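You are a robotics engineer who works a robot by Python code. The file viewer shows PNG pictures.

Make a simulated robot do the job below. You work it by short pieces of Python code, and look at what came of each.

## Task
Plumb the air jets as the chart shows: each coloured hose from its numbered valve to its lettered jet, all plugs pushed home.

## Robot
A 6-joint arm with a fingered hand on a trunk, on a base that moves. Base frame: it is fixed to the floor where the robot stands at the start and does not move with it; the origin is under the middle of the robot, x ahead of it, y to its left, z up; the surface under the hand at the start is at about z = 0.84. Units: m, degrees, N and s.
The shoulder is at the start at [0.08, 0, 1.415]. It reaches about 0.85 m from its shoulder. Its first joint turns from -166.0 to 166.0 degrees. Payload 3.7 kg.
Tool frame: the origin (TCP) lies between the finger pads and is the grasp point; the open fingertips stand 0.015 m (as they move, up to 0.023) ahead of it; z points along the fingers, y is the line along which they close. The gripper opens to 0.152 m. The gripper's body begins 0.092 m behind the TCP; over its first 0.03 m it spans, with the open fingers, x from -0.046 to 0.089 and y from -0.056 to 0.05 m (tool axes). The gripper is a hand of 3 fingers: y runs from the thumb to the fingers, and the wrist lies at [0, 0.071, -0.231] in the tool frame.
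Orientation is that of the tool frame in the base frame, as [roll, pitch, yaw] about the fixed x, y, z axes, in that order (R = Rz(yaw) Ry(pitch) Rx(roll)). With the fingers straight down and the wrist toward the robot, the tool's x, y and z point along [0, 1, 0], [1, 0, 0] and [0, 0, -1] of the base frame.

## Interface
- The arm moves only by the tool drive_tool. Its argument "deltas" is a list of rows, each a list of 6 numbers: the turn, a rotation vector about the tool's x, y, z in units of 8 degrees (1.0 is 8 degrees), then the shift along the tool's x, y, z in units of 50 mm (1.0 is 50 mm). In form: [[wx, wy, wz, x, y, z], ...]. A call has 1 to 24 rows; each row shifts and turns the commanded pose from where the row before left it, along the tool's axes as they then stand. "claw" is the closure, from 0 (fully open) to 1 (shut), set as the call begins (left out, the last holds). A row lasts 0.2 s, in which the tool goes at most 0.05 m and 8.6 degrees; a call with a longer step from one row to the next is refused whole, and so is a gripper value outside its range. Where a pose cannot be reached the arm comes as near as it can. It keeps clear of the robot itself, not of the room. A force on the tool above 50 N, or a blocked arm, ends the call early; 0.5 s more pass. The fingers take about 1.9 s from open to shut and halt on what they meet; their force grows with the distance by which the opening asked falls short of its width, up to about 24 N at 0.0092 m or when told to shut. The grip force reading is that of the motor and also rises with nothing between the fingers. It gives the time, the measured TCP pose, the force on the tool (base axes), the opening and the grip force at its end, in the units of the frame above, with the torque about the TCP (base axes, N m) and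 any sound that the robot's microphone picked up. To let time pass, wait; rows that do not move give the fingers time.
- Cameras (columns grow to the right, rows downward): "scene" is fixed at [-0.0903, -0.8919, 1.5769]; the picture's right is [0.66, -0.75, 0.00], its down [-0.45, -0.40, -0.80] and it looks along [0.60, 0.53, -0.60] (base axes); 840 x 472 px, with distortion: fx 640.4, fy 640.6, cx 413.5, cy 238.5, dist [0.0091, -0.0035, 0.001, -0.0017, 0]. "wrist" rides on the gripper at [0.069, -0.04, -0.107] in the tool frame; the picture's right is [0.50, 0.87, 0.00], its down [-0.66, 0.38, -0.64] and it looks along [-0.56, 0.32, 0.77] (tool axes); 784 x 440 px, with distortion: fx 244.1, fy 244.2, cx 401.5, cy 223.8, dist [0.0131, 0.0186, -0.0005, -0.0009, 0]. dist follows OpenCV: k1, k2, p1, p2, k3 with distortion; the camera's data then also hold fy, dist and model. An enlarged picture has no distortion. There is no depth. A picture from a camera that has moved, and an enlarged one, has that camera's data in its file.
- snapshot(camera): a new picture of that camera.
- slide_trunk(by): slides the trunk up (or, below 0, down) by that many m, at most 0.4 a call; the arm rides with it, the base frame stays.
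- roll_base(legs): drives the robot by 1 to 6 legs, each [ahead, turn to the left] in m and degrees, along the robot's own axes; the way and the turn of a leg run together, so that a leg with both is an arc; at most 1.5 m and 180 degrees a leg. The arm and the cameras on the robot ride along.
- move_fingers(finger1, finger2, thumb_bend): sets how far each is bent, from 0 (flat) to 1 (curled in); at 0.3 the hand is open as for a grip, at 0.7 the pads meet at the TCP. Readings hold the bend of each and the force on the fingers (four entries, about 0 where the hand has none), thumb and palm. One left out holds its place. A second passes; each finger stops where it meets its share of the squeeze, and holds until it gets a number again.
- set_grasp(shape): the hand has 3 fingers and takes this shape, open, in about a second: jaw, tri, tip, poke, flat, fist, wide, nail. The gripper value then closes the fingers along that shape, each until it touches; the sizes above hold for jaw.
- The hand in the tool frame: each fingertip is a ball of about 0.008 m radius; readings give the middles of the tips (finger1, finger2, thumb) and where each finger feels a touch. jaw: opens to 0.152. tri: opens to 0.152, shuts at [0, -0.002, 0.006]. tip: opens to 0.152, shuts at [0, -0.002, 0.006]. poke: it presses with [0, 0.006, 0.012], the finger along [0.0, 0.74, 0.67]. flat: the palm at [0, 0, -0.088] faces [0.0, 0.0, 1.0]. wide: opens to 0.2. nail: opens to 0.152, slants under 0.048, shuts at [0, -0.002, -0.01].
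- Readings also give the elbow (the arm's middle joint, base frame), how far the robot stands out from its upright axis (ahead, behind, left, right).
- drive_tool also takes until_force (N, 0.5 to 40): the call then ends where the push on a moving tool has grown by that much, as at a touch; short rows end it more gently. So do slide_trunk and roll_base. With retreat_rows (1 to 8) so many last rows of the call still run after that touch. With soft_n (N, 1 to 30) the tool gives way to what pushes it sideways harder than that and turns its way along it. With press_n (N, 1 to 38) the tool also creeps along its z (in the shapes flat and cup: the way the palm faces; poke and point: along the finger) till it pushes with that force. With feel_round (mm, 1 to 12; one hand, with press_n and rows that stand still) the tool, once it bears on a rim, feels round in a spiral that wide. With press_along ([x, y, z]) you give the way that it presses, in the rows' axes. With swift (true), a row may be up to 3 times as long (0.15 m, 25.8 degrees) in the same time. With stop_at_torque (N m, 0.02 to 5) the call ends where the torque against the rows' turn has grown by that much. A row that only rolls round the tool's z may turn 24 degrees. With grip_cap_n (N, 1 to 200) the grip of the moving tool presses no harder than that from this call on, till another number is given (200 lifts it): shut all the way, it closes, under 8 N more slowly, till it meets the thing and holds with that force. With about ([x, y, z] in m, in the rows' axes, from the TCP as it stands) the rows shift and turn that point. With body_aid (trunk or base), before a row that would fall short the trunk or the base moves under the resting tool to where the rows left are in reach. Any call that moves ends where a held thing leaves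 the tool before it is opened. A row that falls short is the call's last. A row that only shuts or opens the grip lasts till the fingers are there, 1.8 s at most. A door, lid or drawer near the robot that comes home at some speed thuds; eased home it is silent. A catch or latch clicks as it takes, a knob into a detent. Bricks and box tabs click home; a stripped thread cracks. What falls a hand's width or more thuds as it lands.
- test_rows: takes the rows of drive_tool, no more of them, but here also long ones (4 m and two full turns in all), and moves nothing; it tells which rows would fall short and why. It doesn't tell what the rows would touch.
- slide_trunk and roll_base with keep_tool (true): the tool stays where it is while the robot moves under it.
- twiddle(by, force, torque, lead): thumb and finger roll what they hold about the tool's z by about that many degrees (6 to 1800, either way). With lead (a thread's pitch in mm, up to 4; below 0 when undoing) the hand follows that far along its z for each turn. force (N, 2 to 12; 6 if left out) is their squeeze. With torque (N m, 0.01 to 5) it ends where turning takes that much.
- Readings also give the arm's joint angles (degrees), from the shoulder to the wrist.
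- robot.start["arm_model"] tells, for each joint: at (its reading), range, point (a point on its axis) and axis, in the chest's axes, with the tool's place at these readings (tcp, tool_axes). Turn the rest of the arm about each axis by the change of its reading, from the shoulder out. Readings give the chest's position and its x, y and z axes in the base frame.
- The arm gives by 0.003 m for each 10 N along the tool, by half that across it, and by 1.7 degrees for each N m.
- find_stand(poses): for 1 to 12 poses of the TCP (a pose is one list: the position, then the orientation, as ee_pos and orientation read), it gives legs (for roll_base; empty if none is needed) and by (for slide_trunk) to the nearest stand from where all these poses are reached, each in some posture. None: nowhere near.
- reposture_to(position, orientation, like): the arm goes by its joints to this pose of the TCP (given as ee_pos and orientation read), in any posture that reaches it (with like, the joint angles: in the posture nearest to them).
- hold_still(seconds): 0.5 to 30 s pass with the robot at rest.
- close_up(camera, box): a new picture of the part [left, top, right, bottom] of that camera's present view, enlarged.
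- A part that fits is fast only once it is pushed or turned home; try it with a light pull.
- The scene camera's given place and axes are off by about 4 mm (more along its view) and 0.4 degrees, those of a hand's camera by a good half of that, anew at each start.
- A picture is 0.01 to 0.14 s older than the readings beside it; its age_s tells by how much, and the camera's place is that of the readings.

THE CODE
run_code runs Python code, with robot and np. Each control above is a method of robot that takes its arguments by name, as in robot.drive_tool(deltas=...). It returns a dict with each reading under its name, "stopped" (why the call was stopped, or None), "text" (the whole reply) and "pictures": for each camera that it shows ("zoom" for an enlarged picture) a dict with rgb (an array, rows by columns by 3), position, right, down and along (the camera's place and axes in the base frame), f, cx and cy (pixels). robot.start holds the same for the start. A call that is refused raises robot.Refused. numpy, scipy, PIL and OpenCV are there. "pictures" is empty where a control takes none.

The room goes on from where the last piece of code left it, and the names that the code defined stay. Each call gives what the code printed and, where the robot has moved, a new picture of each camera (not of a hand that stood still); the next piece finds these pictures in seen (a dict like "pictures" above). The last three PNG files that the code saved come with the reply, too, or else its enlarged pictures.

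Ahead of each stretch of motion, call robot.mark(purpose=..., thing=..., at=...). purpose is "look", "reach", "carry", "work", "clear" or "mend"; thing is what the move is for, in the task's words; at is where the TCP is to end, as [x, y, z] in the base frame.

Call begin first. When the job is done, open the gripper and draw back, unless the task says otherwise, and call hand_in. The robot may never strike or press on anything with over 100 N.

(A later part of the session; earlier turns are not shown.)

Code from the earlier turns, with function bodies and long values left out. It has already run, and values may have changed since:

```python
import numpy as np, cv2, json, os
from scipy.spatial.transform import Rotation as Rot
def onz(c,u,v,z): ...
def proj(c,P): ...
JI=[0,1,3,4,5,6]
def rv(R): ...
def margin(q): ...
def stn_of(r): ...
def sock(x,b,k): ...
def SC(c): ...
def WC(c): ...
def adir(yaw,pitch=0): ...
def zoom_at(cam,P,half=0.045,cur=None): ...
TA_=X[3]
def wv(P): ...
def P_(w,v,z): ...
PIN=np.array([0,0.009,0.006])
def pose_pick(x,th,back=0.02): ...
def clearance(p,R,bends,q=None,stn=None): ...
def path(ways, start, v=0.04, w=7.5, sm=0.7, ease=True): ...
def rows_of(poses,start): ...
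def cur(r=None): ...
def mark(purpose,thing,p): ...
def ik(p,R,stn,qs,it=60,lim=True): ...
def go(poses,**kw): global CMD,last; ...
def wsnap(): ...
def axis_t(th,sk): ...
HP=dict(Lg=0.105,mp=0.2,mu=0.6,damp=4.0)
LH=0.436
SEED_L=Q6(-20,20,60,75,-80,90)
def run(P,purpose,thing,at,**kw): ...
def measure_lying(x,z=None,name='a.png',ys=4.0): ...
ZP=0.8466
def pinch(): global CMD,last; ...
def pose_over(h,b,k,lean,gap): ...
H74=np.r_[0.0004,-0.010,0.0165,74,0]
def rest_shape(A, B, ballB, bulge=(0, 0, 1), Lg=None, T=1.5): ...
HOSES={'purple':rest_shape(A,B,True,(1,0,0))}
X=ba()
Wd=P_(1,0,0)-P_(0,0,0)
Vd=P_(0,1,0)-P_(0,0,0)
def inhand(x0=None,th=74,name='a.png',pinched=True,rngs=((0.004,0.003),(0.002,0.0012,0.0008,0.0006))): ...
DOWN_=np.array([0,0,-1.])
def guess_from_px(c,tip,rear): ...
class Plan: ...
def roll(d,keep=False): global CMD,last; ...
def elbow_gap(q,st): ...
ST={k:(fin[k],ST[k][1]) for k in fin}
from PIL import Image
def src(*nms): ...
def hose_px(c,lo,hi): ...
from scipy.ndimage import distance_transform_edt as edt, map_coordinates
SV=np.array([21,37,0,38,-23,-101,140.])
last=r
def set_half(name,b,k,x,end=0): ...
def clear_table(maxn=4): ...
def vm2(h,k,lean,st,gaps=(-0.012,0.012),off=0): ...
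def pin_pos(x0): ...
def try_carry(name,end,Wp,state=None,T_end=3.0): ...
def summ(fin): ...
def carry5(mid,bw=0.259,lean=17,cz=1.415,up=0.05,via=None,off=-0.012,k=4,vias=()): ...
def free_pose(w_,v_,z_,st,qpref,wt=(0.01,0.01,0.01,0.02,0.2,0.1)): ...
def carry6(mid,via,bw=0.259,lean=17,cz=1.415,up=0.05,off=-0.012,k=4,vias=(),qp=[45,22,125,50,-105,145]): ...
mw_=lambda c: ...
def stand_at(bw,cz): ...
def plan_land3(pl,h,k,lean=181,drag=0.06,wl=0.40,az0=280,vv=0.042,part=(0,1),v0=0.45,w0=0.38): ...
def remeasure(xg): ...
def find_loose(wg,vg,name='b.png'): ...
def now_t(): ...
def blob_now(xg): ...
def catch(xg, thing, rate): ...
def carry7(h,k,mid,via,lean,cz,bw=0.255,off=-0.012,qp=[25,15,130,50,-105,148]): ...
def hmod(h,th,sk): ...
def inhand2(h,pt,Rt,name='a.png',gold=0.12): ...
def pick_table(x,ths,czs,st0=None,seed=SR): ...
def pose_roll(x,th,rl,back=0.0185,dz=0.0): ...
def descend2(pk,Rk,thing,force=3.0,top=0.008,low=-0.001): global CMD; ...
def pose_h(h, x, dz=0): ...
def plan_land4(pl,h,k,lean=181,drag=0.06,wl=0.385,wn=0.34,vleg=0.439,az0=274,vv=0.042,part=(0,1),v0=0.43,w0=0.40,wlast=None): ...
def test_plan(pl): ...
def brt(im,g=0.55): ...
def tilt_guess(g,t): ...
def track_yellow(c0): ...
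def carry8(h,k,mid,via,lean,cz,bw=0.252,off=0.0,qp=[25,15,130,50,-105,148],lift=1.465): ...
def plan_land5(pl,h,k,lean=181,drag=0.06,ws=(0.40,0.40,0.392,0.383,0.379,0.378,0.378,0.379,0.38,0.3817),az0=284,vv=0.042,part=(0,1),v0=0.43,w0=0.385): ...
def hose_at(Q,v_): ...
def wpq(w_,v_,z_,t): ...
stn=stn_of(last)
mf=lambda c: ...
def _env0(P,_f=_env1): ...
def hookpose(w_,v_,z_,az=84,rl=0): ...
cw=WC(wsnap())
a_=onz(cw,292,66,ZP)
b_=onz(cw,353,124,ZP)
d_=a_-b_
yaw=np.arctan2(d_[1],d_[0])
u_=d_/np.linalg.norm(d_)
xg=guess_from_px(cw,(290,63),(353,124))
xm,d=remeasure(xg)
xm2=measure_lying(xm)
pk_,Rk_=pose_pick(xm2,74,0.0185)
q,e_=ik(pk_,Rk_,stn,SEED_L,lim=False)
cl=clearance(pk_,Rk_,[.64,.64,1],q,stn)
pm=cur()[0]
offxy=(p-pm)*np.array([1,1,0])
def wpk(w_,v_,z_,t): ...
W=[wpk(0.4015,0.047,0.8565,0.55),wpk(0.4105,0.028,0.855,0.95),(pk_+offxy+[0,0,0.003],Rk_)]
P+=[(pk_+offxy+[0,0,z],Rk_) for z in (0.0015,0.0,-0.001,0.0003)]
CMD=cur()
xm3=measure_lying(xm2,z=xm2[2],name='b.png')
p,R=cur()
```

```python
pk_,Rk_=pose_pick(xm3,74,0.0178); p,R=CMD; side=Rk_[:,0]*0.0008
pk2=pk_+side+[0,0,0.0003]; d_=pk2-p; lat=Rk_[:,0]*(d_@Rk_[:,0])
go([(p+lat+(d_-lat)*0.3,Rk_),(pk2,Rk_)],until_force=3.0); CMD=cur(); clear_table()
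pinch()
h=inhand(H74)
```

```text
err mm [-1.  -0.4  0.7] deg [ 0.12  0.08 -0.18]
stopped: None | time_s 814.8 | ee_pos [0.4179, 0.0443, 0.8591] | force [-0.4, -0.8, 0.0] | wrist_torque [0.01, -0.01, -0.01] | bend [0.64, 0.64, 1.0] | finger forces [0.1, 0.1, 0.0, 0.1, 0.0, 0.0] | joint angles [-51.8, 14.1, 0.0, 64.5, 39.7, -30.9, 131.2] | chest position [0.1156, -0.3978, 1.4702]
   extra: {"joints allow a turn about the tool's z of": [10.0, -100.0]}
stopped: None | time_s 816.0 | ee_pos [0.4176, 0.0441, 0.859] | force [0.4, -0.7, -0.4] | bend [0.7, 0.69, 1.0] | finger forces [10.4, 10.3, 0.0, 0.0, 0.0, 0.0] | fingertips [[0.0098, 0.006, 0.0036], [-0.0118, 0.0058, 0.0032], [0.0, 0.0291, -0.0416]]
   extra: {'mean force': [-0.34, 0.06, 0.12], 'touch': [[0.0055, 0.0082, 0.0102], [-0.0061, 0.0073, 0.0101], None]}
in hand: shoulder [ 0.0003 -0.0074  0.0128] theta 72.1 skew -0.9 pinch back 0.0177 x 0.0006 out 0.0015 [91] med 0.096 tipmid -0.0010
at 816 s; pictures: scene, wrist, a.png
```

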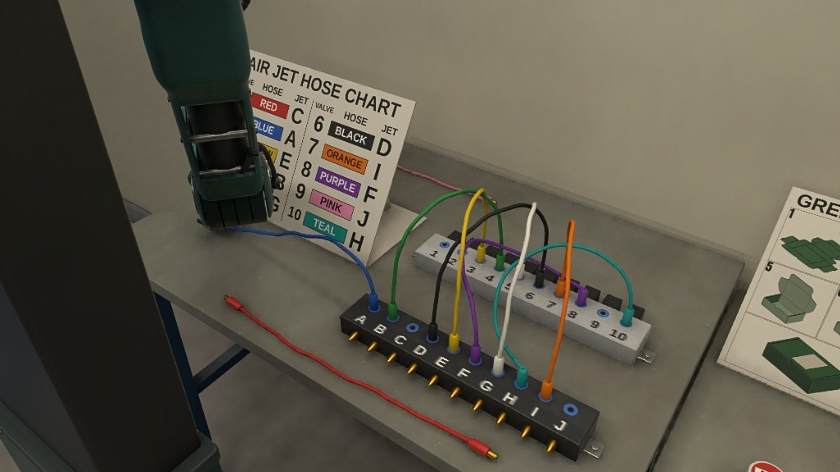

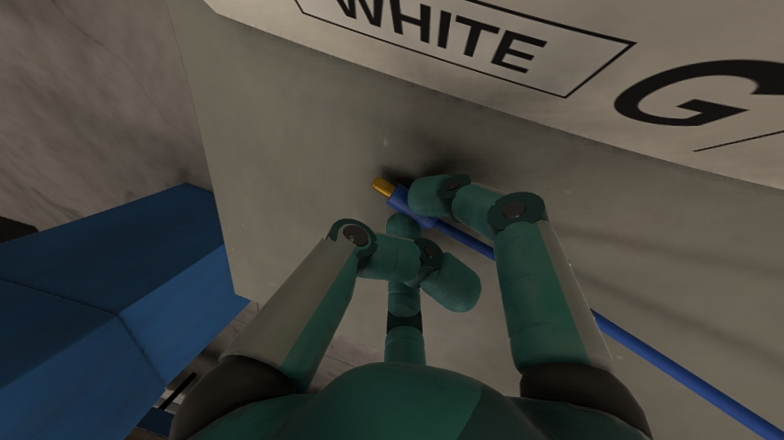

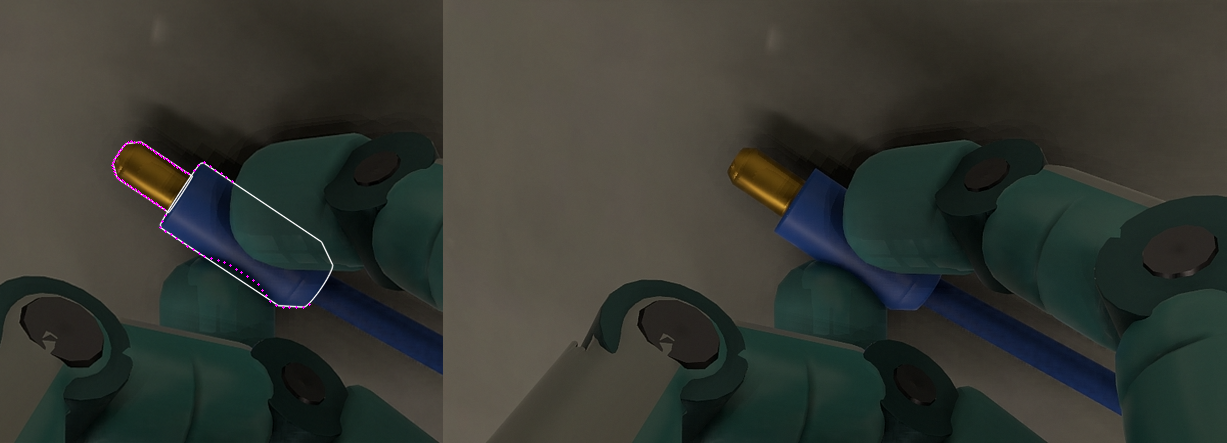

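```python
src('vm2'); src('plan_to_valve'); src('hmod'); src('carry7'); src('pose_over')
x_=np.array(xm3); x_[2]=ZP; set_half('blue',0,0,x_); HOSES.pop('blue',None)
hh=hmod(h,71.5,h[4])
for cz in (1.40,1.42,1.434,1.45):
    for lean in (10,20,30,40):
        print(cz,lean,end=' '); 
        try: print(vm2(hh,1,lean,stand_at(0.258,cz),gaps=(-0.0105,0.008)))
        except Exception as ex: print('err',ex)
```

```text
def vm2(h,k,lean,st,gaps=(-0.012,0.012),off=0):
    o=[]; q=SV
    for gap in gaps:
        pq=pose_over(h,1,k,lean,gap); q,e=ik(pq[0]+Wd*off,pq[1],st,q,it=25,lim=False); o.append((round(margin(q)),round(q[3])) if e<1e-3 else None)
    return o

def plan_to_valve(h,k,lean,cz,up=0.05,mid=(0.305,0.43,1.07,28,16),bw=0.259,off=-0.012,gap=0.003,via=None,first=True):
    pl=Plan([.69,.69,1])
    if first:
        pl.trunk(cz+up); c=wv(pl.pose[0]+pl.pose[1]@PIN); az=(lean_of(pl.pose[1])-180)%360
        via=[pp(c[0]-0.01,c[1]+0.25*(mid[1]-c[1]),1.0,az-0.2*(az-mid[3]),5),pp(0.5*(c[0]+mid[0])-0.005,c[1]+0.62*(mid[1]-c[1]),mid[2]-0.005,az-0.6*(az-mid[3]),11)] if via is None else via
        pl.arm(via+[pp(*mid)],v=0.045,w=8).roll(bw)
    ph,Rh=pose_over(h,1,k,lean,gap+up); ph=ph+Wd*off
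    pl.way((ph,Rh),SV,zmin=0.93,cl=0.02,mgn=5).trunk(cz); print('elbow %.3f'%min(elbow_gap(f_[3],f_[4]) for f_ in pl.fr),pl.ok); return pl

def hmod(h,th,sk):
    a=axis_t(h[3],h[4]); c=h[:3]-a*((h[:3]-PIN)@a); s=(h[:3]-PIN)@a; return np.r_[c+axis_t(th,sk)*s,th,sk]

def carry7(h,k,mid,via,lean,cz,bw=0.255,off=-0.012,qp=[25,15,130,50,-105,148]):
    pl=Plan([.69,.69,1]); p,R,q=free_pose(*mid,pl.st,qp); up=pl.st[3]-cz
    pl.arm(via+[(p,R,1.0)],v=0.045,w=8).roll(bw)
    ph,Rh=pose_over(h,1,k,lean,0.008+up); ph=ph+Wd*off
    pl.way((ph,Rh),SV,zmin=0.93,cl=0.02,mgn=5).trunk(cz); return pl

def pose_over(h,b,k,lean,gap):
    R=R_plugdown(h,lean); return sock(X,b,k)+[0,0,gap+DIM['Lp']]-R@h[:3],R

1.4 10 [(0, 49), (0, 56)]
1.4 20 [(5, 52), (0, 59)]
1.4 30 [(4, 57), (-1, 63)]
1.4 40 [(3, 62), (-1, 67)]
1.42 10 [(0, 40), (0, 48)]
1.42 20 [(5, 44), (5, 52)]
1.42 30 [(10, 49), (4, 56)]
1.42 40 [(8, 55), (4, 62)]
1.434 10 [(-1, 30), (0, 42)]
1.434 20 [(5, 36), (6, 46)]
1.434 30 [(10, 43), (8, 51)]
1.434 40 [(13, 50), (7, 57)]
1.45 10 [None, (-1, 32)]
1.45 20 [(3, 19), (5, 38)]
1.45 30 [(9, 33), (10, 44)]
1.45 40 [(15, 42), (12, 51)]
at 816 s; pictures: none, as the robot has not moved
```

```python
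for lean in (20,25,30,35,40):
    st_=stand_at(0.258,1.442)
    for gap,b in ((0.003,[.69,.69,1]),(-0.0105,[.645,.645,1])):
        ph,Rh_=pose_over(hh,1,1,lean,gap); q,e_=ik(ph,Rh_,st_,SV,lim=False); cl=clearance(ph,Rh_,b,q,st_)
        print(lean,gap,round(margin(q)),np.round(q[JI]).astype(int).tolist(),{k:(round(float(v[0]),3),v[1]) for k,v in cl.items() if v[0]<0.03})
print({k:summ({k:v}) for k,v in HOSES.items()})
print(ST.keys())
stn=stn_of(last); print(stn)
for mid,qp in (((0.49,0.385,1.15),[18,15,130,50,-105,148]),((0.47,0.38,1.15),[10,15,125,50,-100,148]),((0.47,0.38,1.15),[0,10,120,45,-90,148])):
    p_,R_,q_=free_pose(*mid,stn,qp); print(np.round(q_[JI]),np.round(wv(R_@axis_t(h[3],h[4])),2),np.round(wv(R_[:,2]),2),{k:(round(float(v[0]),3),v[1]) for k,v in clearance(p_,R_,[.69,.69,1],q_,stn).items() if v[0]<0.06})
```

```text
20 0.003 5 [-7, 31, 39, -8, -101, 167] {'valves': (0.024, 'f2.tip'), 'coils': (0.009, 'f3.0'), 'plug3': (0.015, 'f1.tip'), 'h_yellow': (0.017, 'f1.tip')}
20 -0.0105 4 [-7, 34, 30, -8, -94, 168] {'table': (0.027, 'f3.0'), 'valves': (0.014, 'f2.tip'), 'coils': (-0.003, 'f3.0'), 'plug3': (0.007, 'f1.tip'), 'h_yellow': (0.011, 'f1.tip')}
25 0.003 8 [-9, 29, 42, -9, -102, 164] {'valves': (0.024, 'f2.tip'), 'coils': (0.009, 'f3.0'), 'chart': (0.023, 'fore'), 'plug3': (0.017, 'f1.tip'), 'h_yellow': (0.018, 'f1.tip')}
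25 -0.0105 7 [-9, 32, 34, -9, -96, 165] {'table': (0.027, 'f3.0'), 'valves': (0.014, 'f2.tip'), 'coils': (-0.004, 'f3.0'), 'chart': (0.022, 'fore'), 'plug3': (0.009, 'f1.tip'), 'h_yellow': (0.012, 'f1.tip')}
30 0.003 11 [-11, 27, 46, -11, -103, 161] {'valves': (0.023, 'f3.0'), 'coils': (0.008, 'f3.0'), 'chart': (0.004, 'fore'), 'plug3': (0.018, 'f1.tip'), 'h_yellow': (0.02, 'f1.tip')}
30 -0.0105 10 [-11, 30, 38, -11, -98, 162] {'table': (0.027, 'f3.0'), 'valves': (0.014, 'f2.tip'), 'coils': (-0.005, 'f3.0'), 'chart': (0.012, 'fore'), 'plug3': (0.011, 'f1.tip'), 'h_yellow': (0.014, 'f1.tip')}
35 0.003 12 [-14, 26, 49, -12, -103, 159] {'valves': (0.02, 'f3.0'), 'coils': (0.008, 'f3.0'), 'chart': (-0.005, 'fore'), 'plug3': (0.02, 'f1.tip'), 'h_yellow': (0.022, 'f1.tip')}
35 -0.0105 12 [-14, 27, 42, -12, -99, 160] {'table': (0.027, 'f3.0'), 'valves': (0.013, 'f3.1'), 'coils': (-0.006, 'f3.0'), 'chart': (-0.006, 'fore'), 'plug3': (0.012, 'f1.tip'), 'h_yellow': (0.015, 'f1.tip')}
40 0.003 11 [-16, 24, 52, -14, -104, 156] {'valves': (0.018, 'f3.0'), 'coils': (0.008, 'f3.0'), 'chart': (-0.012, 'fore'), 'plug3': (0.021, 'f1.tip'), 'h_yellow': (0.024, 'f1.tip')}
40 -0.0105 15 [-16, 25, 46, -14, -100, 157] {'table': (0.027, 'f3.0'), 'valves': (0.011, 'f3.1'), 'coils': (-0.006, 'f3.0'), 'chart': (-0.014, 'fore'), 'plug3': (0.013, 'f1.tip'), 'h_yellow': (0.016, 'f1.tip')}
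{'teal': {'teal': '0.582/0.998'}, 'purple': {'purple': '0.493/0.983'}, 'orange': {'orange': '0.647/1.069'}, 'black': {'black': '0.561/1.067'}, 'white': {'white': '0.587/1.074'}, 'green': {'green': '0.478/1.070'}, 'yellow': {'yellow': '0.510/1.076'}}
dict_keys(['teal', 'purple', 'orange', 'black', 'white', 'green', 'yellow', 'blue'])
(0.1156, -0.398, np.float64(4.956339774194202), 1.4703)
[  15.    9.  143.   52. -105.  148.] [ 0.64 -0.77  0.02] [ 0.28 -0.19 -0.94] {}
[  17.    2.  149.   51. -100.  148.] [ 0.69 -0.72  0.09] [ 0.35 -0.21 -0.91] {}
[ 15.  -5. 152.  45. -90. 148.] [ 0.77 -0.61  0.16] [ 0.44 -0.18 -0.88] {}
at 816 s; pictures: none, as the robot has not moved
```

```python
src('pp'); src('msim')
def carry9(mid,qp,lean=24,cz=1.44,off=0.0):
    pl=Plan([.69,.69,1]); p,R,q=free_pose(*mid,pl.st,qp); up=pl.st[3]-cz; p0,R0=CMD; c=wv(p0+R0@PIN); d=rv(R@R0.T)
    f=lambda w_,v_,z_,t,*k:(lambda R_:(P_(w_,v_,z_)-R_@PIN,R_)+k)(Rot.from_rotvec(d*t).as_matrix()@R0)
    via=[f(c[0]-0.003,c[1]+0.006,0.885,0.02,0.7),f(c[0],c[1]+0.055,0.99,0.2),f(c[0]+0.02,0.2,1.11,0.55)]
    pl.arm(via+[(p,R,1.0)],v=0.045,w=8).roll(0.258)
    ph,Rh=pose_over(hh,1,1,lean,0.008+up); ph=ph+Wd*off
    pl.way((ph,Rh),SV,zmin=0.93,cl=0.02,mgn=5).trunk(cz); return pl
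pl=carry9((0.495,0.39,1.145),[18,15,130,50,-105,148])
print(pl.ok,'elbow %.3f'%min(elbow_gap(f_[3],f_[4]) for f_ in pl.fr))
fin=pl.sim(ST,'blue',1,h)
print(type(fin))
```

```text
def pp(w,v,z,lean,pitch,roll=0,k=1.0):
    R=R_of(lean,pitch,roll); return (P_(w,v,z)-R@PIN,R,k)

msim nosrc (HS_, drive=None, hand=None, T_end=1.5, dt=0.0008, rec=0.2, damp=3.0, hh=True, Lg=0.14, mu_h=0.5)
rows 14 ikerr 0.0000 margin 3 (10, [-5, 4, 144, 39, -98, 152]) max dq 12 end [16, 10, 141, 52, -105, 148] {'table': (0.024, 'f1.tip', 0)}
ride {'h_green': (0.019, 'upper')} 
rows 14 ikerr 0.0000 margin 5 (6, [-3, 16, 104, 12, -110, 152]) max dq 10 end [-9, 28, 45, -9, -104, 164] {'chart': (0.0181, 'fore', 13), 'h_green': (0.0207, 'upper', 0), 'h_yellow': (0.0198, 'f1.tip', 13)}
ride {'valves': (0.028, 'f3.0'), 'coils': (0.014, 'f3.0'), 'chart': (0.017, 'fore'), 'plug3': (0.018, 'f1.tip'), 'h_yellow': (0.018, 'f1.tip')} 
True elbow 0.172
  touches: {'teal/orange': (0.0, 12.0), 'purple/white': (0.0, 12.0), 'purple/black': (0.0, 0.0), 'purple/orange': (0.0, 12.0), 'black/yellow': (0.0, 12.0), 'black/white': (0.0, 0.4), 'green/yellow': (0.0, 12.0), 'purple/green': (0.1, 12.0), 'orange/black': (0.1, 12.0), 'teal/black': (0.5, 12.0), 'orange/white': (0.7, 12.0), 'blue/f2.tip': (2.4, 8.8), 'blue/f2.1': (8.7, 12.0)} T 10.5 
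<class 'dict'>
at 816 s; pictures: a.png
```

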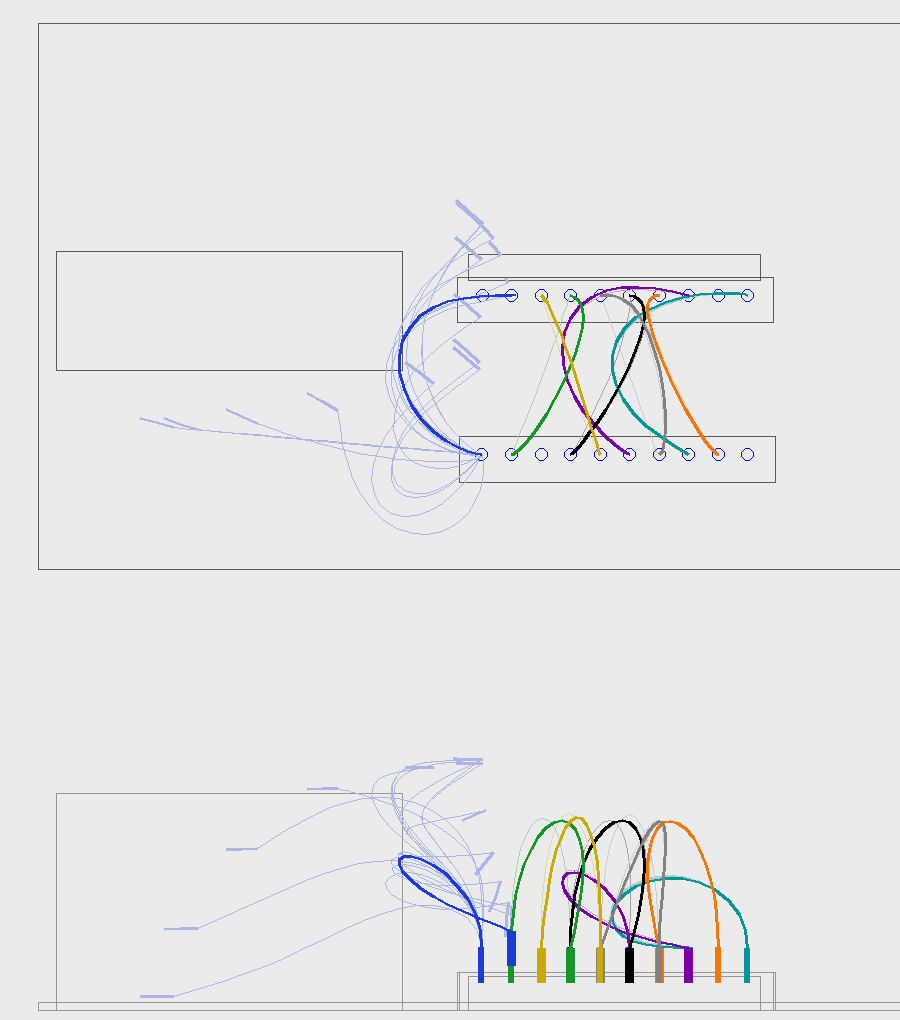

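```python
import io,contextlib,time
def carry9(mid,qp,via,lean=24,cz=1.44,off=0.0,full=True):
    pl=Plan([.69,.69,1]); p,R,q=free_pose(*mid,pl.st,qp); up=pl.st[3]-cz; p0,R0=CMD; c=wv(p0+R0@PIN); d=rv(R@R0.T)
    f=lambda w_,v_,z_,t,*k:(lambda R_:(P_(w_,v_,z_)-R_@PIN,R_)+k)(Rot.from_rotvec(d*t).as_matrix()@R0)
    V=[f(c[0]-0.003,c[1]+0.006,0.885,0.02,0.7)]+[f(*a) for a in via]
    pl.arm(V+[(p,R,1.0)],v=0.045,w=8).roll(0.258)
    ph,Rh=pose_over(hh,1,1,lean,0.008+up); ph=ph+Wd*off
    pl.way((ph,Rh),SV,zmin=0.93,cl=0.02,mgn=5).trunk(cz); return pl
res={}
for key,(mid,via) in {'a':((0.51,0.42,1.19),[(0.43,0.06,0.99,0.2),(0.47,0.2,1.15,0.55)]),
                      'b':((0.51,0.46,1.19),[(0.43,0.06,0.99,0.2),(0.47,0.2,1.15,0.55)]),
                      'c':((0.53,0.39,1.21),[(0.43,0.06,0.99,0.2),(0.48,0.2,1.16,0.55)])}.items():
    t0=time.time(); buf=io.StringIO()
    with contextlib.redirect_stdout(buf):
        pl=carry9(mid,[18,25,125,50,-105,146],via); fin=pl.sim(ST,'blue',1,h,png='%s.png'%key)
    res[key]=(pl,fin); print(key,round(time.time()-t0),buf.getvalue()[:520],summ(fin))
```

```text
a 13 rows 15 ikerr 0.0000 margin -2 (12, [7, 10, 149, 44, -104, 149]) max dq 11 end [20, 13, 147, 52, -105, 146] {'table': (0.0245, 'f2.tip', 0)}
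ride {'h_green': (0.017, 'upper')} 
rows 15 ikerr 0.0000 margin 3 (0, [16, 14, 144, 48, -106, 147]) max dq 10 end [-9, 28, 45, -9, -104, 164] {'chart': (0.0181, 'fore', 14), 'h_green': (0.0191, 'upper', 0), 'h_yellow': (0.0198, 'f1.tip', 14)}
ride {'valves': (0.028, 'f3.0'), 'coils': (0.014, 'f3.0'), 'chart': (0.017, 'fore'), 'plug3': (0.018, 'f1.tip'), 'h_yellow': (0.018, 'f1 {'teal': '0.583/0.999', 'purple': '0.500/0.998', 'orange': '0.666/1.069', 'black': '0.579/1.066', 'white': '0.660/1.051', 'green': '0.524/1.060', 'yellow': '0.509/1.070', 'blue': '0.531/1.027'}
b 11 rows 16 ikerr 0.0000 margin -3 (12, [4, 9, 150, 38, -103, 151]) max dq 11 end [25, 13, 146, 51, -105, 146] {'table': (0.0243, 'f2.tip', 0)}
ride {'h_green': (0.016, 'upper'), 'h_yellow': (0.028, 'upper')} 
rows 14 ikerr 0.0000 margin 5 (0, [22, 16, 142, 47, -107, 147]) max dq 10 end [-9, 28, 45, -9, -104, 164] {'chart': (0.0181, 'fore', 13), 'h_green': (0.0186, 'upper', 0), 'h_yellow': (0.0198, 'f1.tip', 13)}
ride {'valves': (0.028, 'f3.0'), 'coils': (0.014, 'f3.0'), 'chart': (0.017, 'fore'), 'plug3': (0.018, 'f1.t {'teal': '0.580/0.994', 'purple': '0.503/1.002', 'orange': '0.638/1.066', 'black': '0.578/1.067', 'white': '0.624/1.066', 'green': '0.503/1.066', 'yellow': '0.521/1.071', 'blue': '0.300/1.022'}
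c 11 rows 15 ikerr 0.0000 margin 0 (12, [2, 14, 147, 45, -104, 149]) max dq 11 end [14, 17, 145, 53, -105, 146] {'table': (0.0239, 'f2.tip', 0)}
ride {'h_green': (0.024, 'upper')} 
rows 15 ikerr 0.0000 margin 5 (0, [13, 17, 142, 50, -106, 146]) max dq 8 end [-9, 28, 45, -9, -104, 164] {'chart': (0.0181, 'fore', 14), 'h_yellow': (0.0198, 'f1.tip', 14)}
ride {'valves': (0.028, 'f3.0'), 'coils': (0.014, 'f3.0'), 'chart': (0.017, 'fore'), 'plug3': (0.018, 'f1.tip'), 'h_yellow': (0.018, 'f1.tip')} 
  touches: {'teal/orange': {'teal': '0.580/0.994', 'purple': '0.503/1.002', 'orange': '0.638/1.066', 'black': '0.578/1.067', 'white': '0.624/1.066', 'green': '0.503/1.066', 'yellow': '0.521/1.071', 'blue': '0.300/1.022'}
at 816 s; pictures: a.png, b.png, c.png
```

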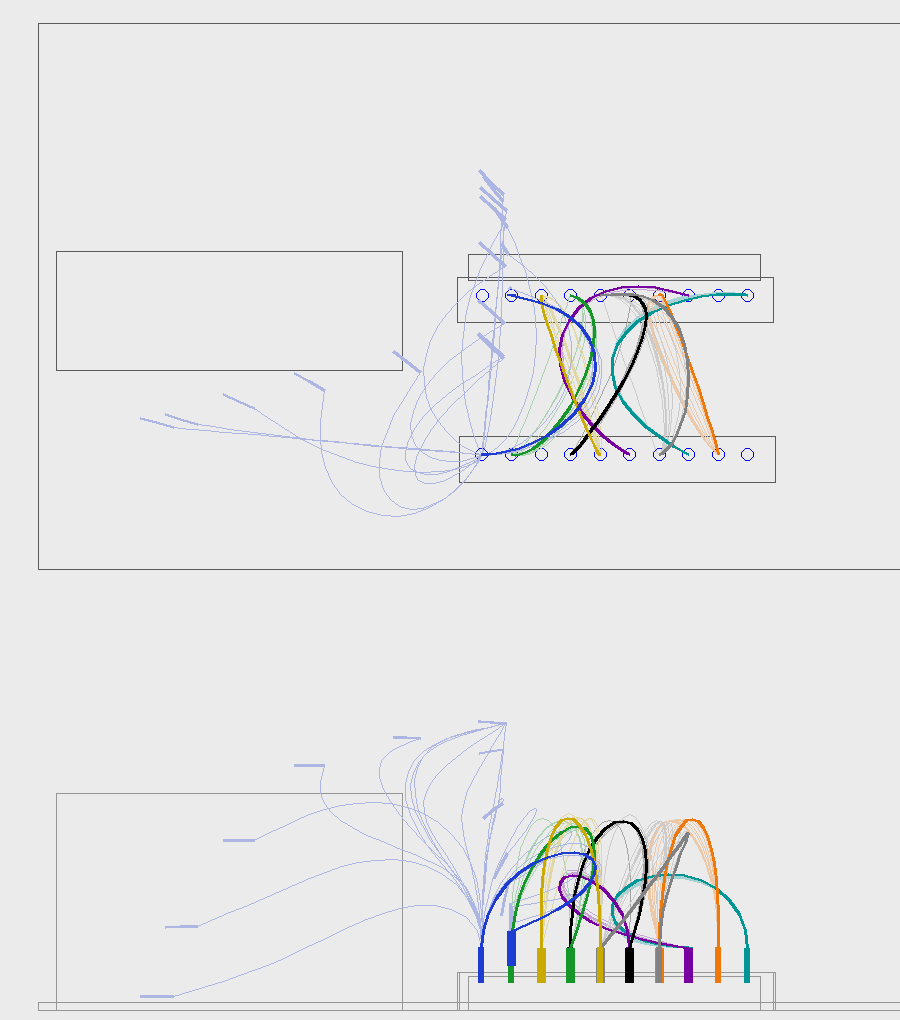

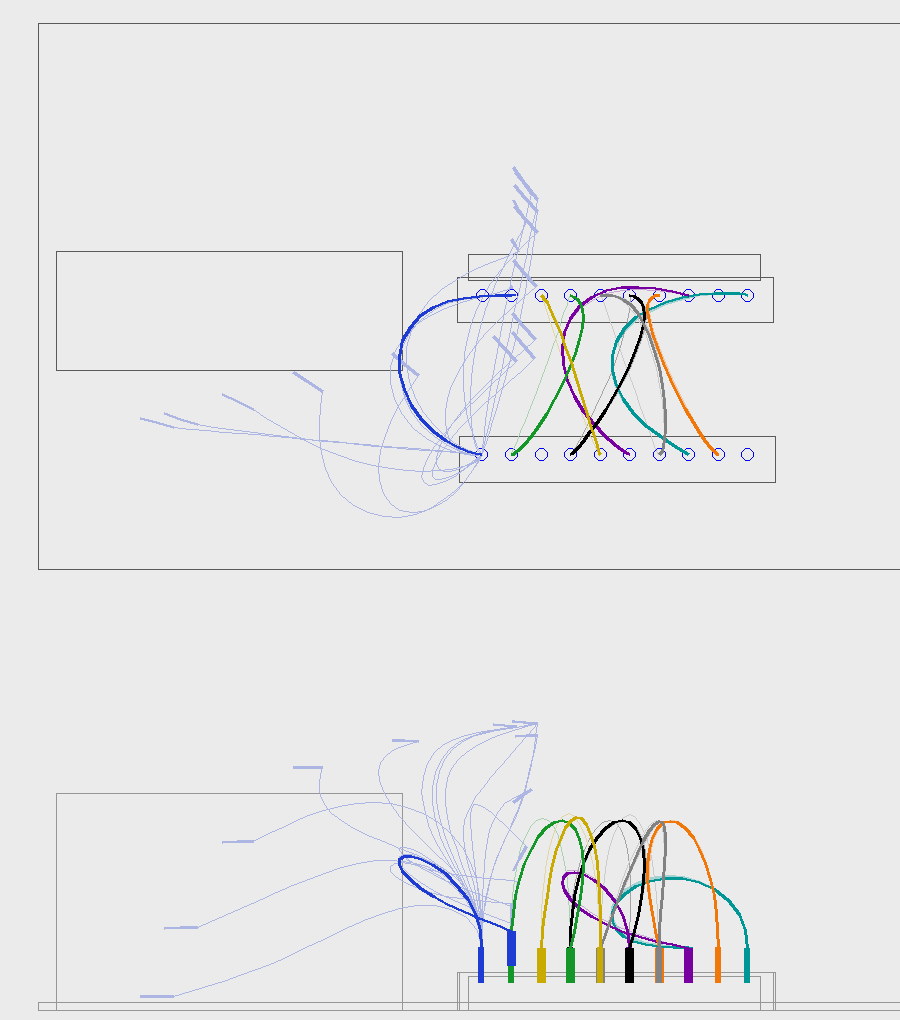

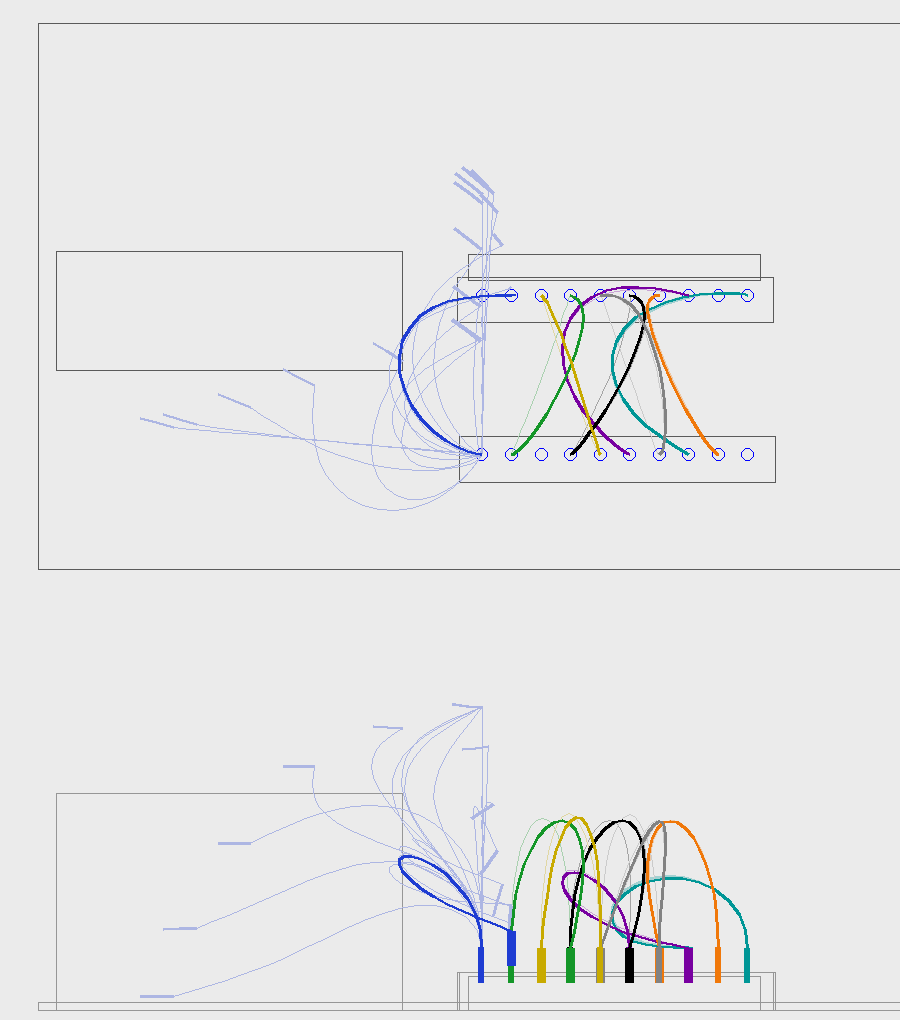

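```python
pl=carry9((0.502,0.415,1.158),[16,20,130,50,-105,146],[(0.43,0.06,0.99,0.2),(0.475,0.2,1.115,0.55)])
P=pl.steps[0][1]; J=P_(0.3817,0.4025,0.908)
print([round(float(np.linalg.norm(p_+R_@(h[:3]-axis_t(h[3],h[4])*0.03)-J)),3) for p_,R_ in P])
p_,R_=P[-1]; print('after roll',np.linalg.norm(p_+Wd*(0.258-0.0741)+R_@(h[:3]-axis_t(h[3],h[4])*0.03)-J),LH)
print(robot.test_rows(deltas=rows_of(P,CMD))['text'][:200])
```

```text
rows 15 ikerr 0.0000 margin 3 (12, [7, 7, 144, 44, -102, 148]) max dq 11 end [19, 10, 143, 51, -105, 146] {'table': (0.0234, 'f2.tip', 0)}
ride {'h_green': (0.018, 'upper')} 
rows 14 ikerr 0.0000 margin 5 (7, [-4, 17, 99, 6, -110, 152]) max dq 10 end [-9, 28, 45, -9, -104, 164] {'chart': (0.0181, 'fore', 13), 'h_green': (0.0196, 'upper', 0), 'h_yellow': (0.0198, 'f1.tip', 13)}
ride {'valves': (0.028, 'f3.0'), 'coils': (0.014, 'f3.0'), 'chart': (0.017, 'fore'), 'plug3': (0.018, 'f1.tip'), 'h_yellow': (0.018, 'f1.tip')} 
[0.385, 0.375, 0.36, 0.347, 0.333, 0.317, 0.304, 0.296, 0.289, 0.279, 0.267, 0.261, 0.262, 0.268, 0.274]
after roll 0.38736930992249863 0.436
every row is in reach
fingertips at the last pose, as now bent (base frame): [[0.552, -0.363, 1.164], [0.536, -0.35, 1.16], [0.518, -0.383, 1.198]]
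at 816 s; pictures: scene, wrist
```

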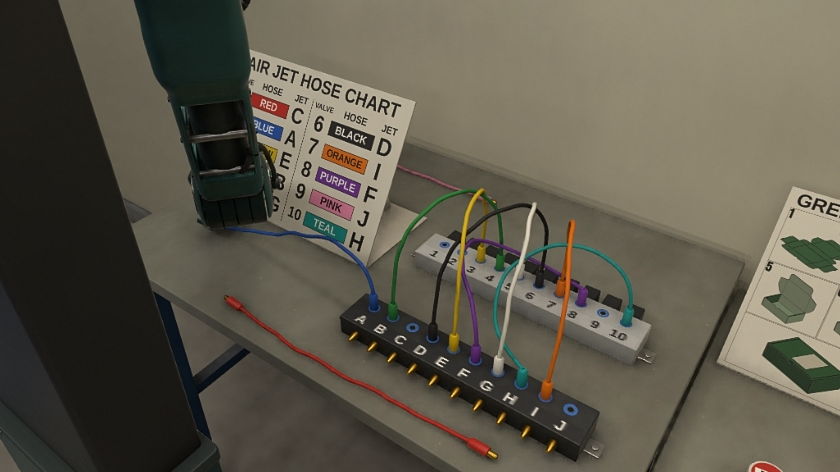

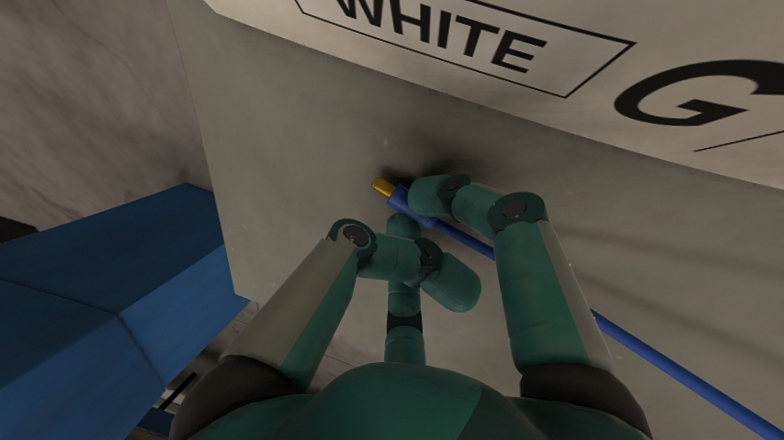

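```python
tgt=pose_over(hh,1,1,24,0.008)[0]
run(P,'carry','blue hose plug to valve 2',tgt)
stn=stn_of(last); w0=wv(np.array([stn[0],stn[1],0]))[0]
r=roll((0.258-w0)*0.99); stn=stn_of(last)
```

```text
err mm [ 0.4  2.4 -0. ] deg [-0.04 -0.08  0.2 ]
stopped: None | time_s 819.6 | ee_pos [0.5454, -0.3529, 1.1665] | force [-0.1, 0.0, 0.7] | wrist_torque [-0.02, 0.01, -0.02] | bend [0.7, 0.7, 1.0] | finger forces [11.7, 11.4, 0.1, 0.1, 0.0, 0.0] | joint angles [18.2, 10.7, 0.0, 142.7, 50.9, -105.0, 146.2] | chest position [0.1154, -0.3978, 1.4703]
   extra: {'touch': [[0.0067, 0.0075, 0.0092], [-0.0065, 0.0083, 0.0089], None], "joints allow a turn about the tool's z of": [20.0, -20.0]}
stopped: None | time_s 821.8 | ee_pos [0.7326, -0.3363, 1.166] | force [0.3, -0.1, -0.2] | finger forces [11.7, 11.4, 0.0, 0.1, 0.0, 0.1] | robot x, y, heading [0.2961, -0.3818, 4.9] | chest position [0.3026, -0.3826, 1.4687]
   extra: {'touch': [[0.0057, 0.0074, 0.0091], [-0.0064, 0.0082, 0.0088], None]}
  base w,v [0.2617 0.4117] heading 5.0
at 822 s; pictures: scene, wrist
```

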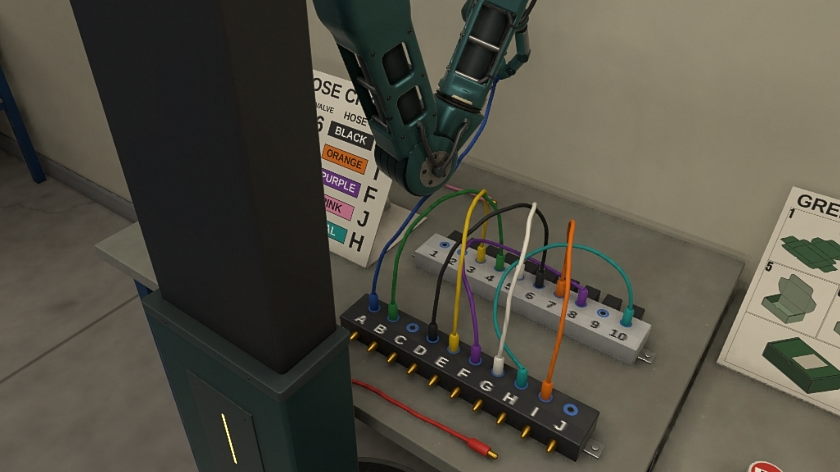

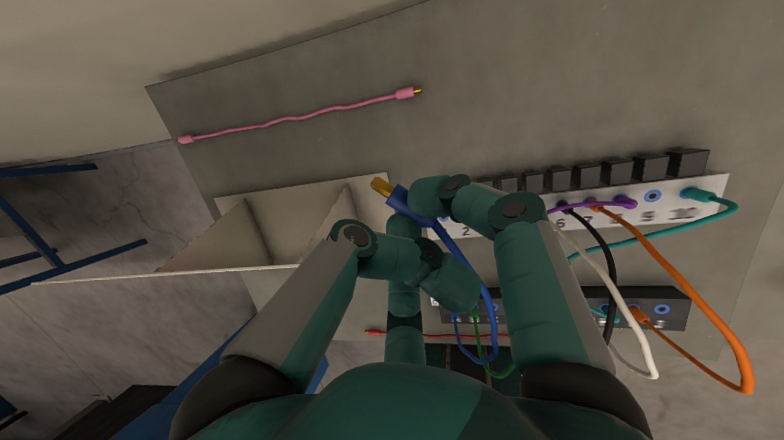

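```python
cwP=WC(wsnap()); scP=SC(robot.snapshot(camera='scene')['pictures']['scene'])
zs2=zoom_at('scene',P_(0.52,0.41,1.03),0.2)
mb=lambda c: hose_px(c,(103,130,25),(120,255,255))
ms=mb(zs2); mw=mb(cwP); ds=edt(ms)-edt(~ms); dw=edt(mw)-edt(~mw)
for z_ in (0.95,0.98,1.0,1.02,1.08,1.10,1.12,1.14):
    Wg,Vg=np.meshgrid(np.arange(0.36,0.68,0.001),np.arange(0.33,0.50,0.001)); G=P_(0,0,z_)+np.outer(Wg.ravel(),Wd)+np.outer(Vg.ravel(),Vd)
    a=proj(zs2,G); b=proj(cwP,G); sc=np.minimum(map_coordinates(ds,a.T[::-1],order=1,cval=-99),20)+np.minimum(map_coordinates(dw,b.T[::-1],order=1,cval=-99),20); i=sc.argmax(); print(np.round(wv(G[i]),3),round(sc[i],1))
for px in ((33,283),(160,273),(296,266)): print('top edge',np.round(wv(onz(cwP,*px,1.10)),3))
for px in ((388,173),(215,197),(245,200),(347,184),(405,93),(420,90),(185,139),(146,87)): print(px,np.round(wv(onz(cwP,*px,0.843)),3))
zp=zoom_at('wrist',P_(0.79,0.37,ZP),0.06); Image.fromarray(zp['rgb']).save('b.png')
Image.fromarray(zs2['rgb']).save('a.png')
h2=inhand(h,name='c.png')
```

```text
[0.39  0.396 0.95 ] 5.2
[0.404 0.384 0.98 ] 4.0
[0.42  0.375 1.   ] 4.8
[0.435 0.369 1.02 ] 2.2
[0.441 0.383 1.08 ] -34.1
[0.68  0.395 1.1  ] -49.6
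[0.669 0.41  1.12 ] -33.2
[0.676 0.414 1.14 ] -8.3
top edge [ 0.625 -0.124  1.1  ]
top edge [0.626 0.082 1.1  ]
top edge [0.624 0.268 1.1  ]
(388, 173) [0.667 0.309 0.843]
(215, 197) [ 0.671 -0.107  0.843]
(245, 200) [ 0.654 -0.032  0.843]
(347, 184) [0.657 0.221 0.843]
(405, 93) [0.791 0.365 0.843]
(420, 90) [0.79  0.39  0.843]
(185, 139) [ 0.797 -0.111  0.843]
(146, 87) [ 0.895 -0.137  0.843]
in hand: shoulder [ 0.0004 -0.0079  0.0125] theta 72.9 skew -0.7 pinch back 0.0181 x 0.0006 out 0.0012 [91] med 0.108 tipmid 0.0000
at 825 s; pictures: b.png, a.png, c.png
```

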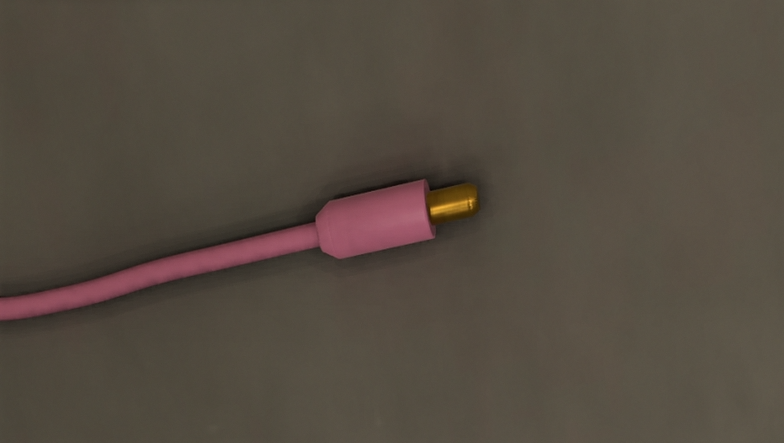

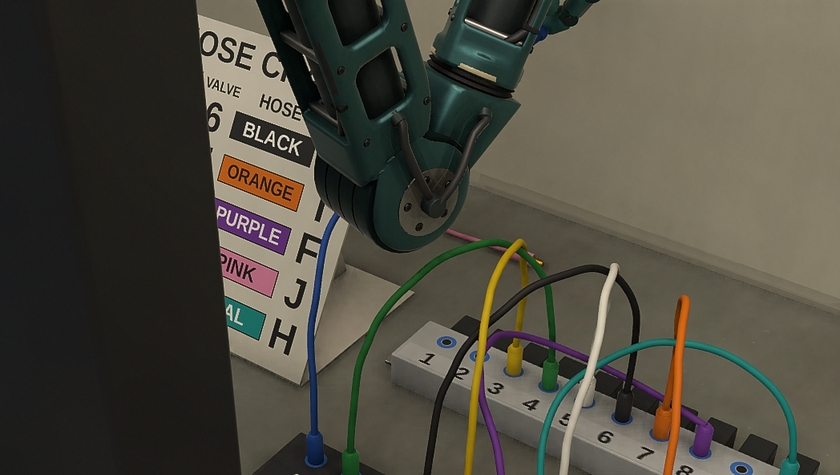

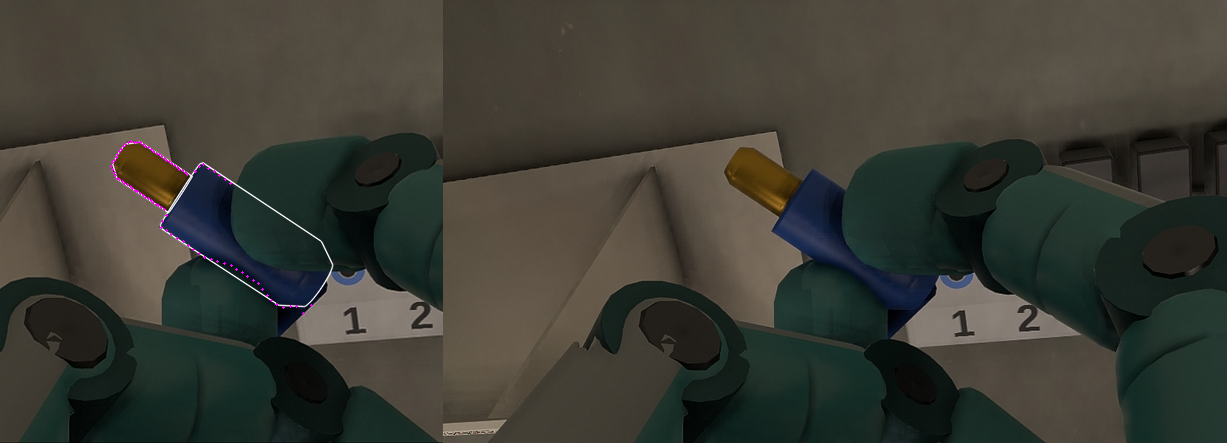

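```python
p,R=cur(); h=h2; A_=(wv(sock(X,0,0)),DOWN_); B_=(wv(p+R@h[:3]),wv(R@axis_t(h[3],h[4]))); print(B_,HP)
obs=np.array([[0.39,0.396,0.95],[0.404,0.384,0.98],[0.42,0.375,1.0],[0.435,0.369,1.02]])
sols={}
for Lg in (0.12,0.13,0.14,0.15,0.16,0.18):
    Q_=rest_shape(A_,B_,True,bulge=(0,-2,0),Lg=Lg,T=4); sols[Lg]=Q_
    print(Lg,[np.round([np.interp(z_,Q_[2:14,2],Q_[2:14,j]) for j in (0,1)],3).tolist() for z_ in obs[:,2]],np.round(Q_[12],3))
im=cwP['rgb'].copy(); cw3=WC(wsnap()); im=cw3['rgb'].copy()
for Lg,col in ((0.12,(255,0,0)),(0.14,(0,255,0)),(0.16,(255,255,0))):
    cv2.polylines(im,[proj(cw3,np.array([P_(*q_) for q_ in sols[Lg][:-2]])).astype(np.int32)],False,col,1,cv2.LINE_AA)
Image.fromarray(cv2.resize(im,None,fx=1.5,fy=1.5)).save('a.png')
```

```text
(array([0.7034, 0.4026, 1.157 ]), array([ 0.6783, -0.734 ,  0.0341])) {'Lg': 0.14, 'mp': 0.2, 'mu': 0.6, 'damp': 4.0, 'mur': 0.004}
0.12 [[0.396, 0.404], [0.442, 0.407], [0.571, 0.416], [0.578, 0.417]] [0.557 0.415 0.996]
0.13 [[0.391, 0.398], [0.416, 0.387], [0.452, 0.375], [0.534, 0.363]] [0.538 0.363 1.021]
0.14 [[0.386, 0.398], [0.397, 0.391], [0.408, 0.384], [0.426, 0.375]] [0.501 0.358 1.065]
0.15 [[0.384, 0.403], [0.39, 0.403], [0.396, 0.404], [0.405, 0.404]] [0.476 0.409 1.091]
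0.16 [[0.384, 0.403], [0.39, 0.403], [0.397, 0.404], [0.406, 0.404]] [0.476 0.409 1.092]
0.18 [[0.384, 0.403], [0.391, 0.403], [0.398, 0.404], [0.408, 0.404]] [0.476 0.409 1.093]
at 825 s; pictures: a.png
```

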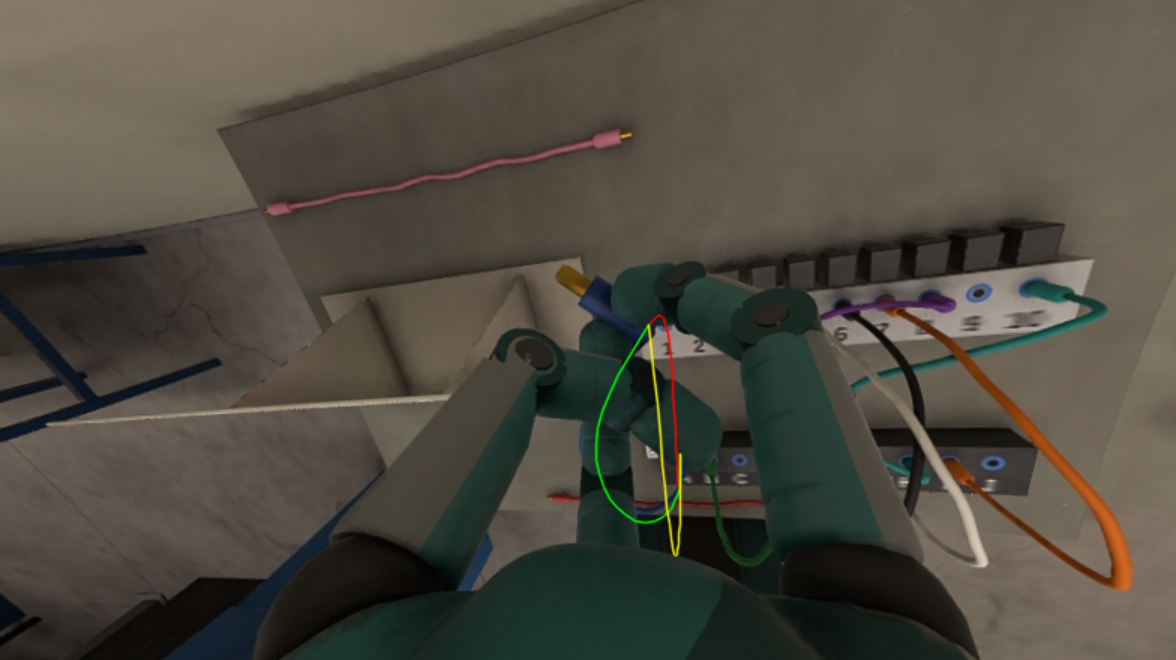

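```python
stn=stn_of(last); hh=hmod(h,71.5,h[4])
ST0=dict(ST); Q0=rest_shape(A_,B_,True,bulge=(0,-2,0),Lg=0.135,T=4); ST0['blue']=(Q0,ST['blue'][1]); print(ST['blue'][1],np.round(Q0[12],3))
def desc(vias,lean=23,cz=1.44,v=0.045,pr=False):
    pl=Plan([.69,.69,1]); up=pl.st[3]-cz; W=[]
    for (w_,v_,z_,qp,k) in vias:
        p_,R_,q_=free_pose(w_,v_,z_,pl.st,qp); W.append((p_,R_,k))
        if pr: print(np.round(q_[JI]))
    ph,Rh_=pose_over(hh,1,1,lean,0.008+up); pl.arm(W+[(ph,Rh_)],v=v,w=8).trunk(cz); return pl
res={}
for key,vias in {'a':[(0.735,0.425,1.10,[14,25,120,40,-100,148],1),(0.765,0.43,1.0,[6,38,90,20,-95,150],1),(0.68,0.435,0.955,[-3,35,65,0,-102,156],0.7)],
                 'b':[(0.735,0.44,1.10,[14,25,120,40,-100,148],1),(0.765,0.47,1.0,[6,38,90,20,-95,150],1),(0.68,0.455,0.955,[-3,35,65,0,-102,156],0.7)],
                 'c':[(0.735,0.41,1.10,[14,25,120,40,-100,148],1),(0.765,0.41,1.0,[6,38,90,20,-95,150],1),(0.68,0.425,0.955,[-3,35,65,0,-102,156],0.7)]}.items():
    buf=io.StringIO()
    with contextlib.redirect_stdout(buf):
        pl=desc(vias,pr=True); fin=pl.sim(ST0,'blue',1,h,png='%s.png'%key,Lg=0.137)
    res[key]=(pl,fin); print(key,buf.getvalue()[:520],summ(fin))
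    print([round(float(np.linalg.norm(p_+R_@(h[:3]-axis_t(h[3],h[4])*0.03)-J)),3) for p_,R_ in pl.steps[0][1]])
```

```text
(1, 0) [0.521 0.353 1.042]
a [  14.   16.  122.   41. -100.  148.]
[  4.  29.  81.  20. -95. 150.]
[  -0.   28.   67.    8. -100.  155.]
rows 16 ikerr 0.0000 margin 7 (15, [-8, 28, 47, -9, -105, 165]) max dq 11 end [-8, 28, 47, -9, -105, 165] {'chart': (0.0204, 'fore', 15), 'h_green': (0.0155, 'upper', 0), 'h_yellow': (0.0191, 'f1.tip', 15)}
ride {'valves': (0.028, 'f3.0'), 'coils': (0.014, 'f3.0'), 'chart': (0.02, 'fore'), 'plug3': (0.018, 'f1.tip'), 'h_yellow': (0.018, 'f1.tip')} 
  touches: {'teal/orange': (0.0, 1.3), 'purple/white': (0.0,  {'teal': '0.579/0.991', 'purple': '0.501/1.000', 'orange': '0.547/1.003', 'black': '0.578/1.065', 'white': '0.595/1.071', 'green': '0.509/1.065', 'yellow': '0.510/1.071', 'blue': '0.297/1.019'}
[0.391, 0.392, 0.392, 0.39, 0.388, 0.386, 0.378, 0.361, 0.342, 0.323, 0.304, 0.283, 0.261, 0.239, 0.22, 0.209]
b [  16.   16.  122.   40. -100.  148.]
[  9.  30.  79.  19. -95. 150.]
[   3.   28.   67.    8. -100.  154.]
rows 16 ikerr 0.0000 margin 7 (15, [-8, 28, 47, -9, -105, 165]) max dq 11 end [-8, 28, 47, -9, -105, 165] {'chart': (0.0204, 'fore', 15), 'h_green': (0.0152, 'upper', 0), 'h_yellow': (0.0191, 'f1.tip', 15)}
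ride {'valves': (0.028, 'f3.0'), 'coils': (0.014, 'f3.0'), 'chart': (0.02, 'fore'), 'plug3': (0.018, 'f1.tip'), 'h_yellow': (0.018, 'f1.tip')} 
  touches: {'teal/orange': (0.0, 1.3), 'purple/white': (0.0,  {'teal': '0.579/0.991', 'purple': '0.501/1.000', 'orange': '0.547/1.003', 'black': '0.578/1.065', 'white': '0.595/1.071', 'green': '0.509/1.065', 'yellow': '0.510/1.071', 'blue': '0.297/1.019'}
[0.391, 0.392, 0.394, 0.392, 0.391, 0.391, 0.386, 0.37, 0.349, 0.328, 0.307, 0.285, 0.263, 0.24, 0.221, 0.209]
c [  12.   16.  122.   41. -100.  148.]
[  2.  28.  81.  20. -95. 150.]
[  -2.   28.   67.    8. -100.  155.]
rows 15 ikerr 0.0000 margin 7 (14, [-8, 28, 47, -9, -105, 165]) max dq 11 end [-8, 28, 47, -9, -105, 165] {'chart': (0.0204, 'fore', 14), 'h_green': (0.0159, 'upper', 0), 'h_yellow': (0.0191, 'f1.tip', 14)}
ride {'valves': (0.028, 'f3.0'), 'coils': (0.014, 'f3.0'), 'chart': (0.02, 'fore'), 'plug3': (0.018, 'f1.tip'), 'h_yellow': (0.018, 'f1.tip')} 
  touches: {'teal/orange': (0.0, 1.3), 'purple/white': (0.0,  {'teal': '0.579/0.991', 'purple': '0.501/1.000', 'orange': '0.547/1.003', 'black': '0.578/1.065', 'white': '0.595/1.071', 'green': '0.509/1.065', 'yellow': '0.510/1.071', 'blue': '0.297/1.019'}
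[0.391, 0.392, 0.391, 0.388, 0.387, 0.382, 0.368, 0.348, 0.328, 0.309, 0.287, 0.264, 0.241, 0.221, 0.209]
at 825 s; pictures: a.png, b.png, c.png
```

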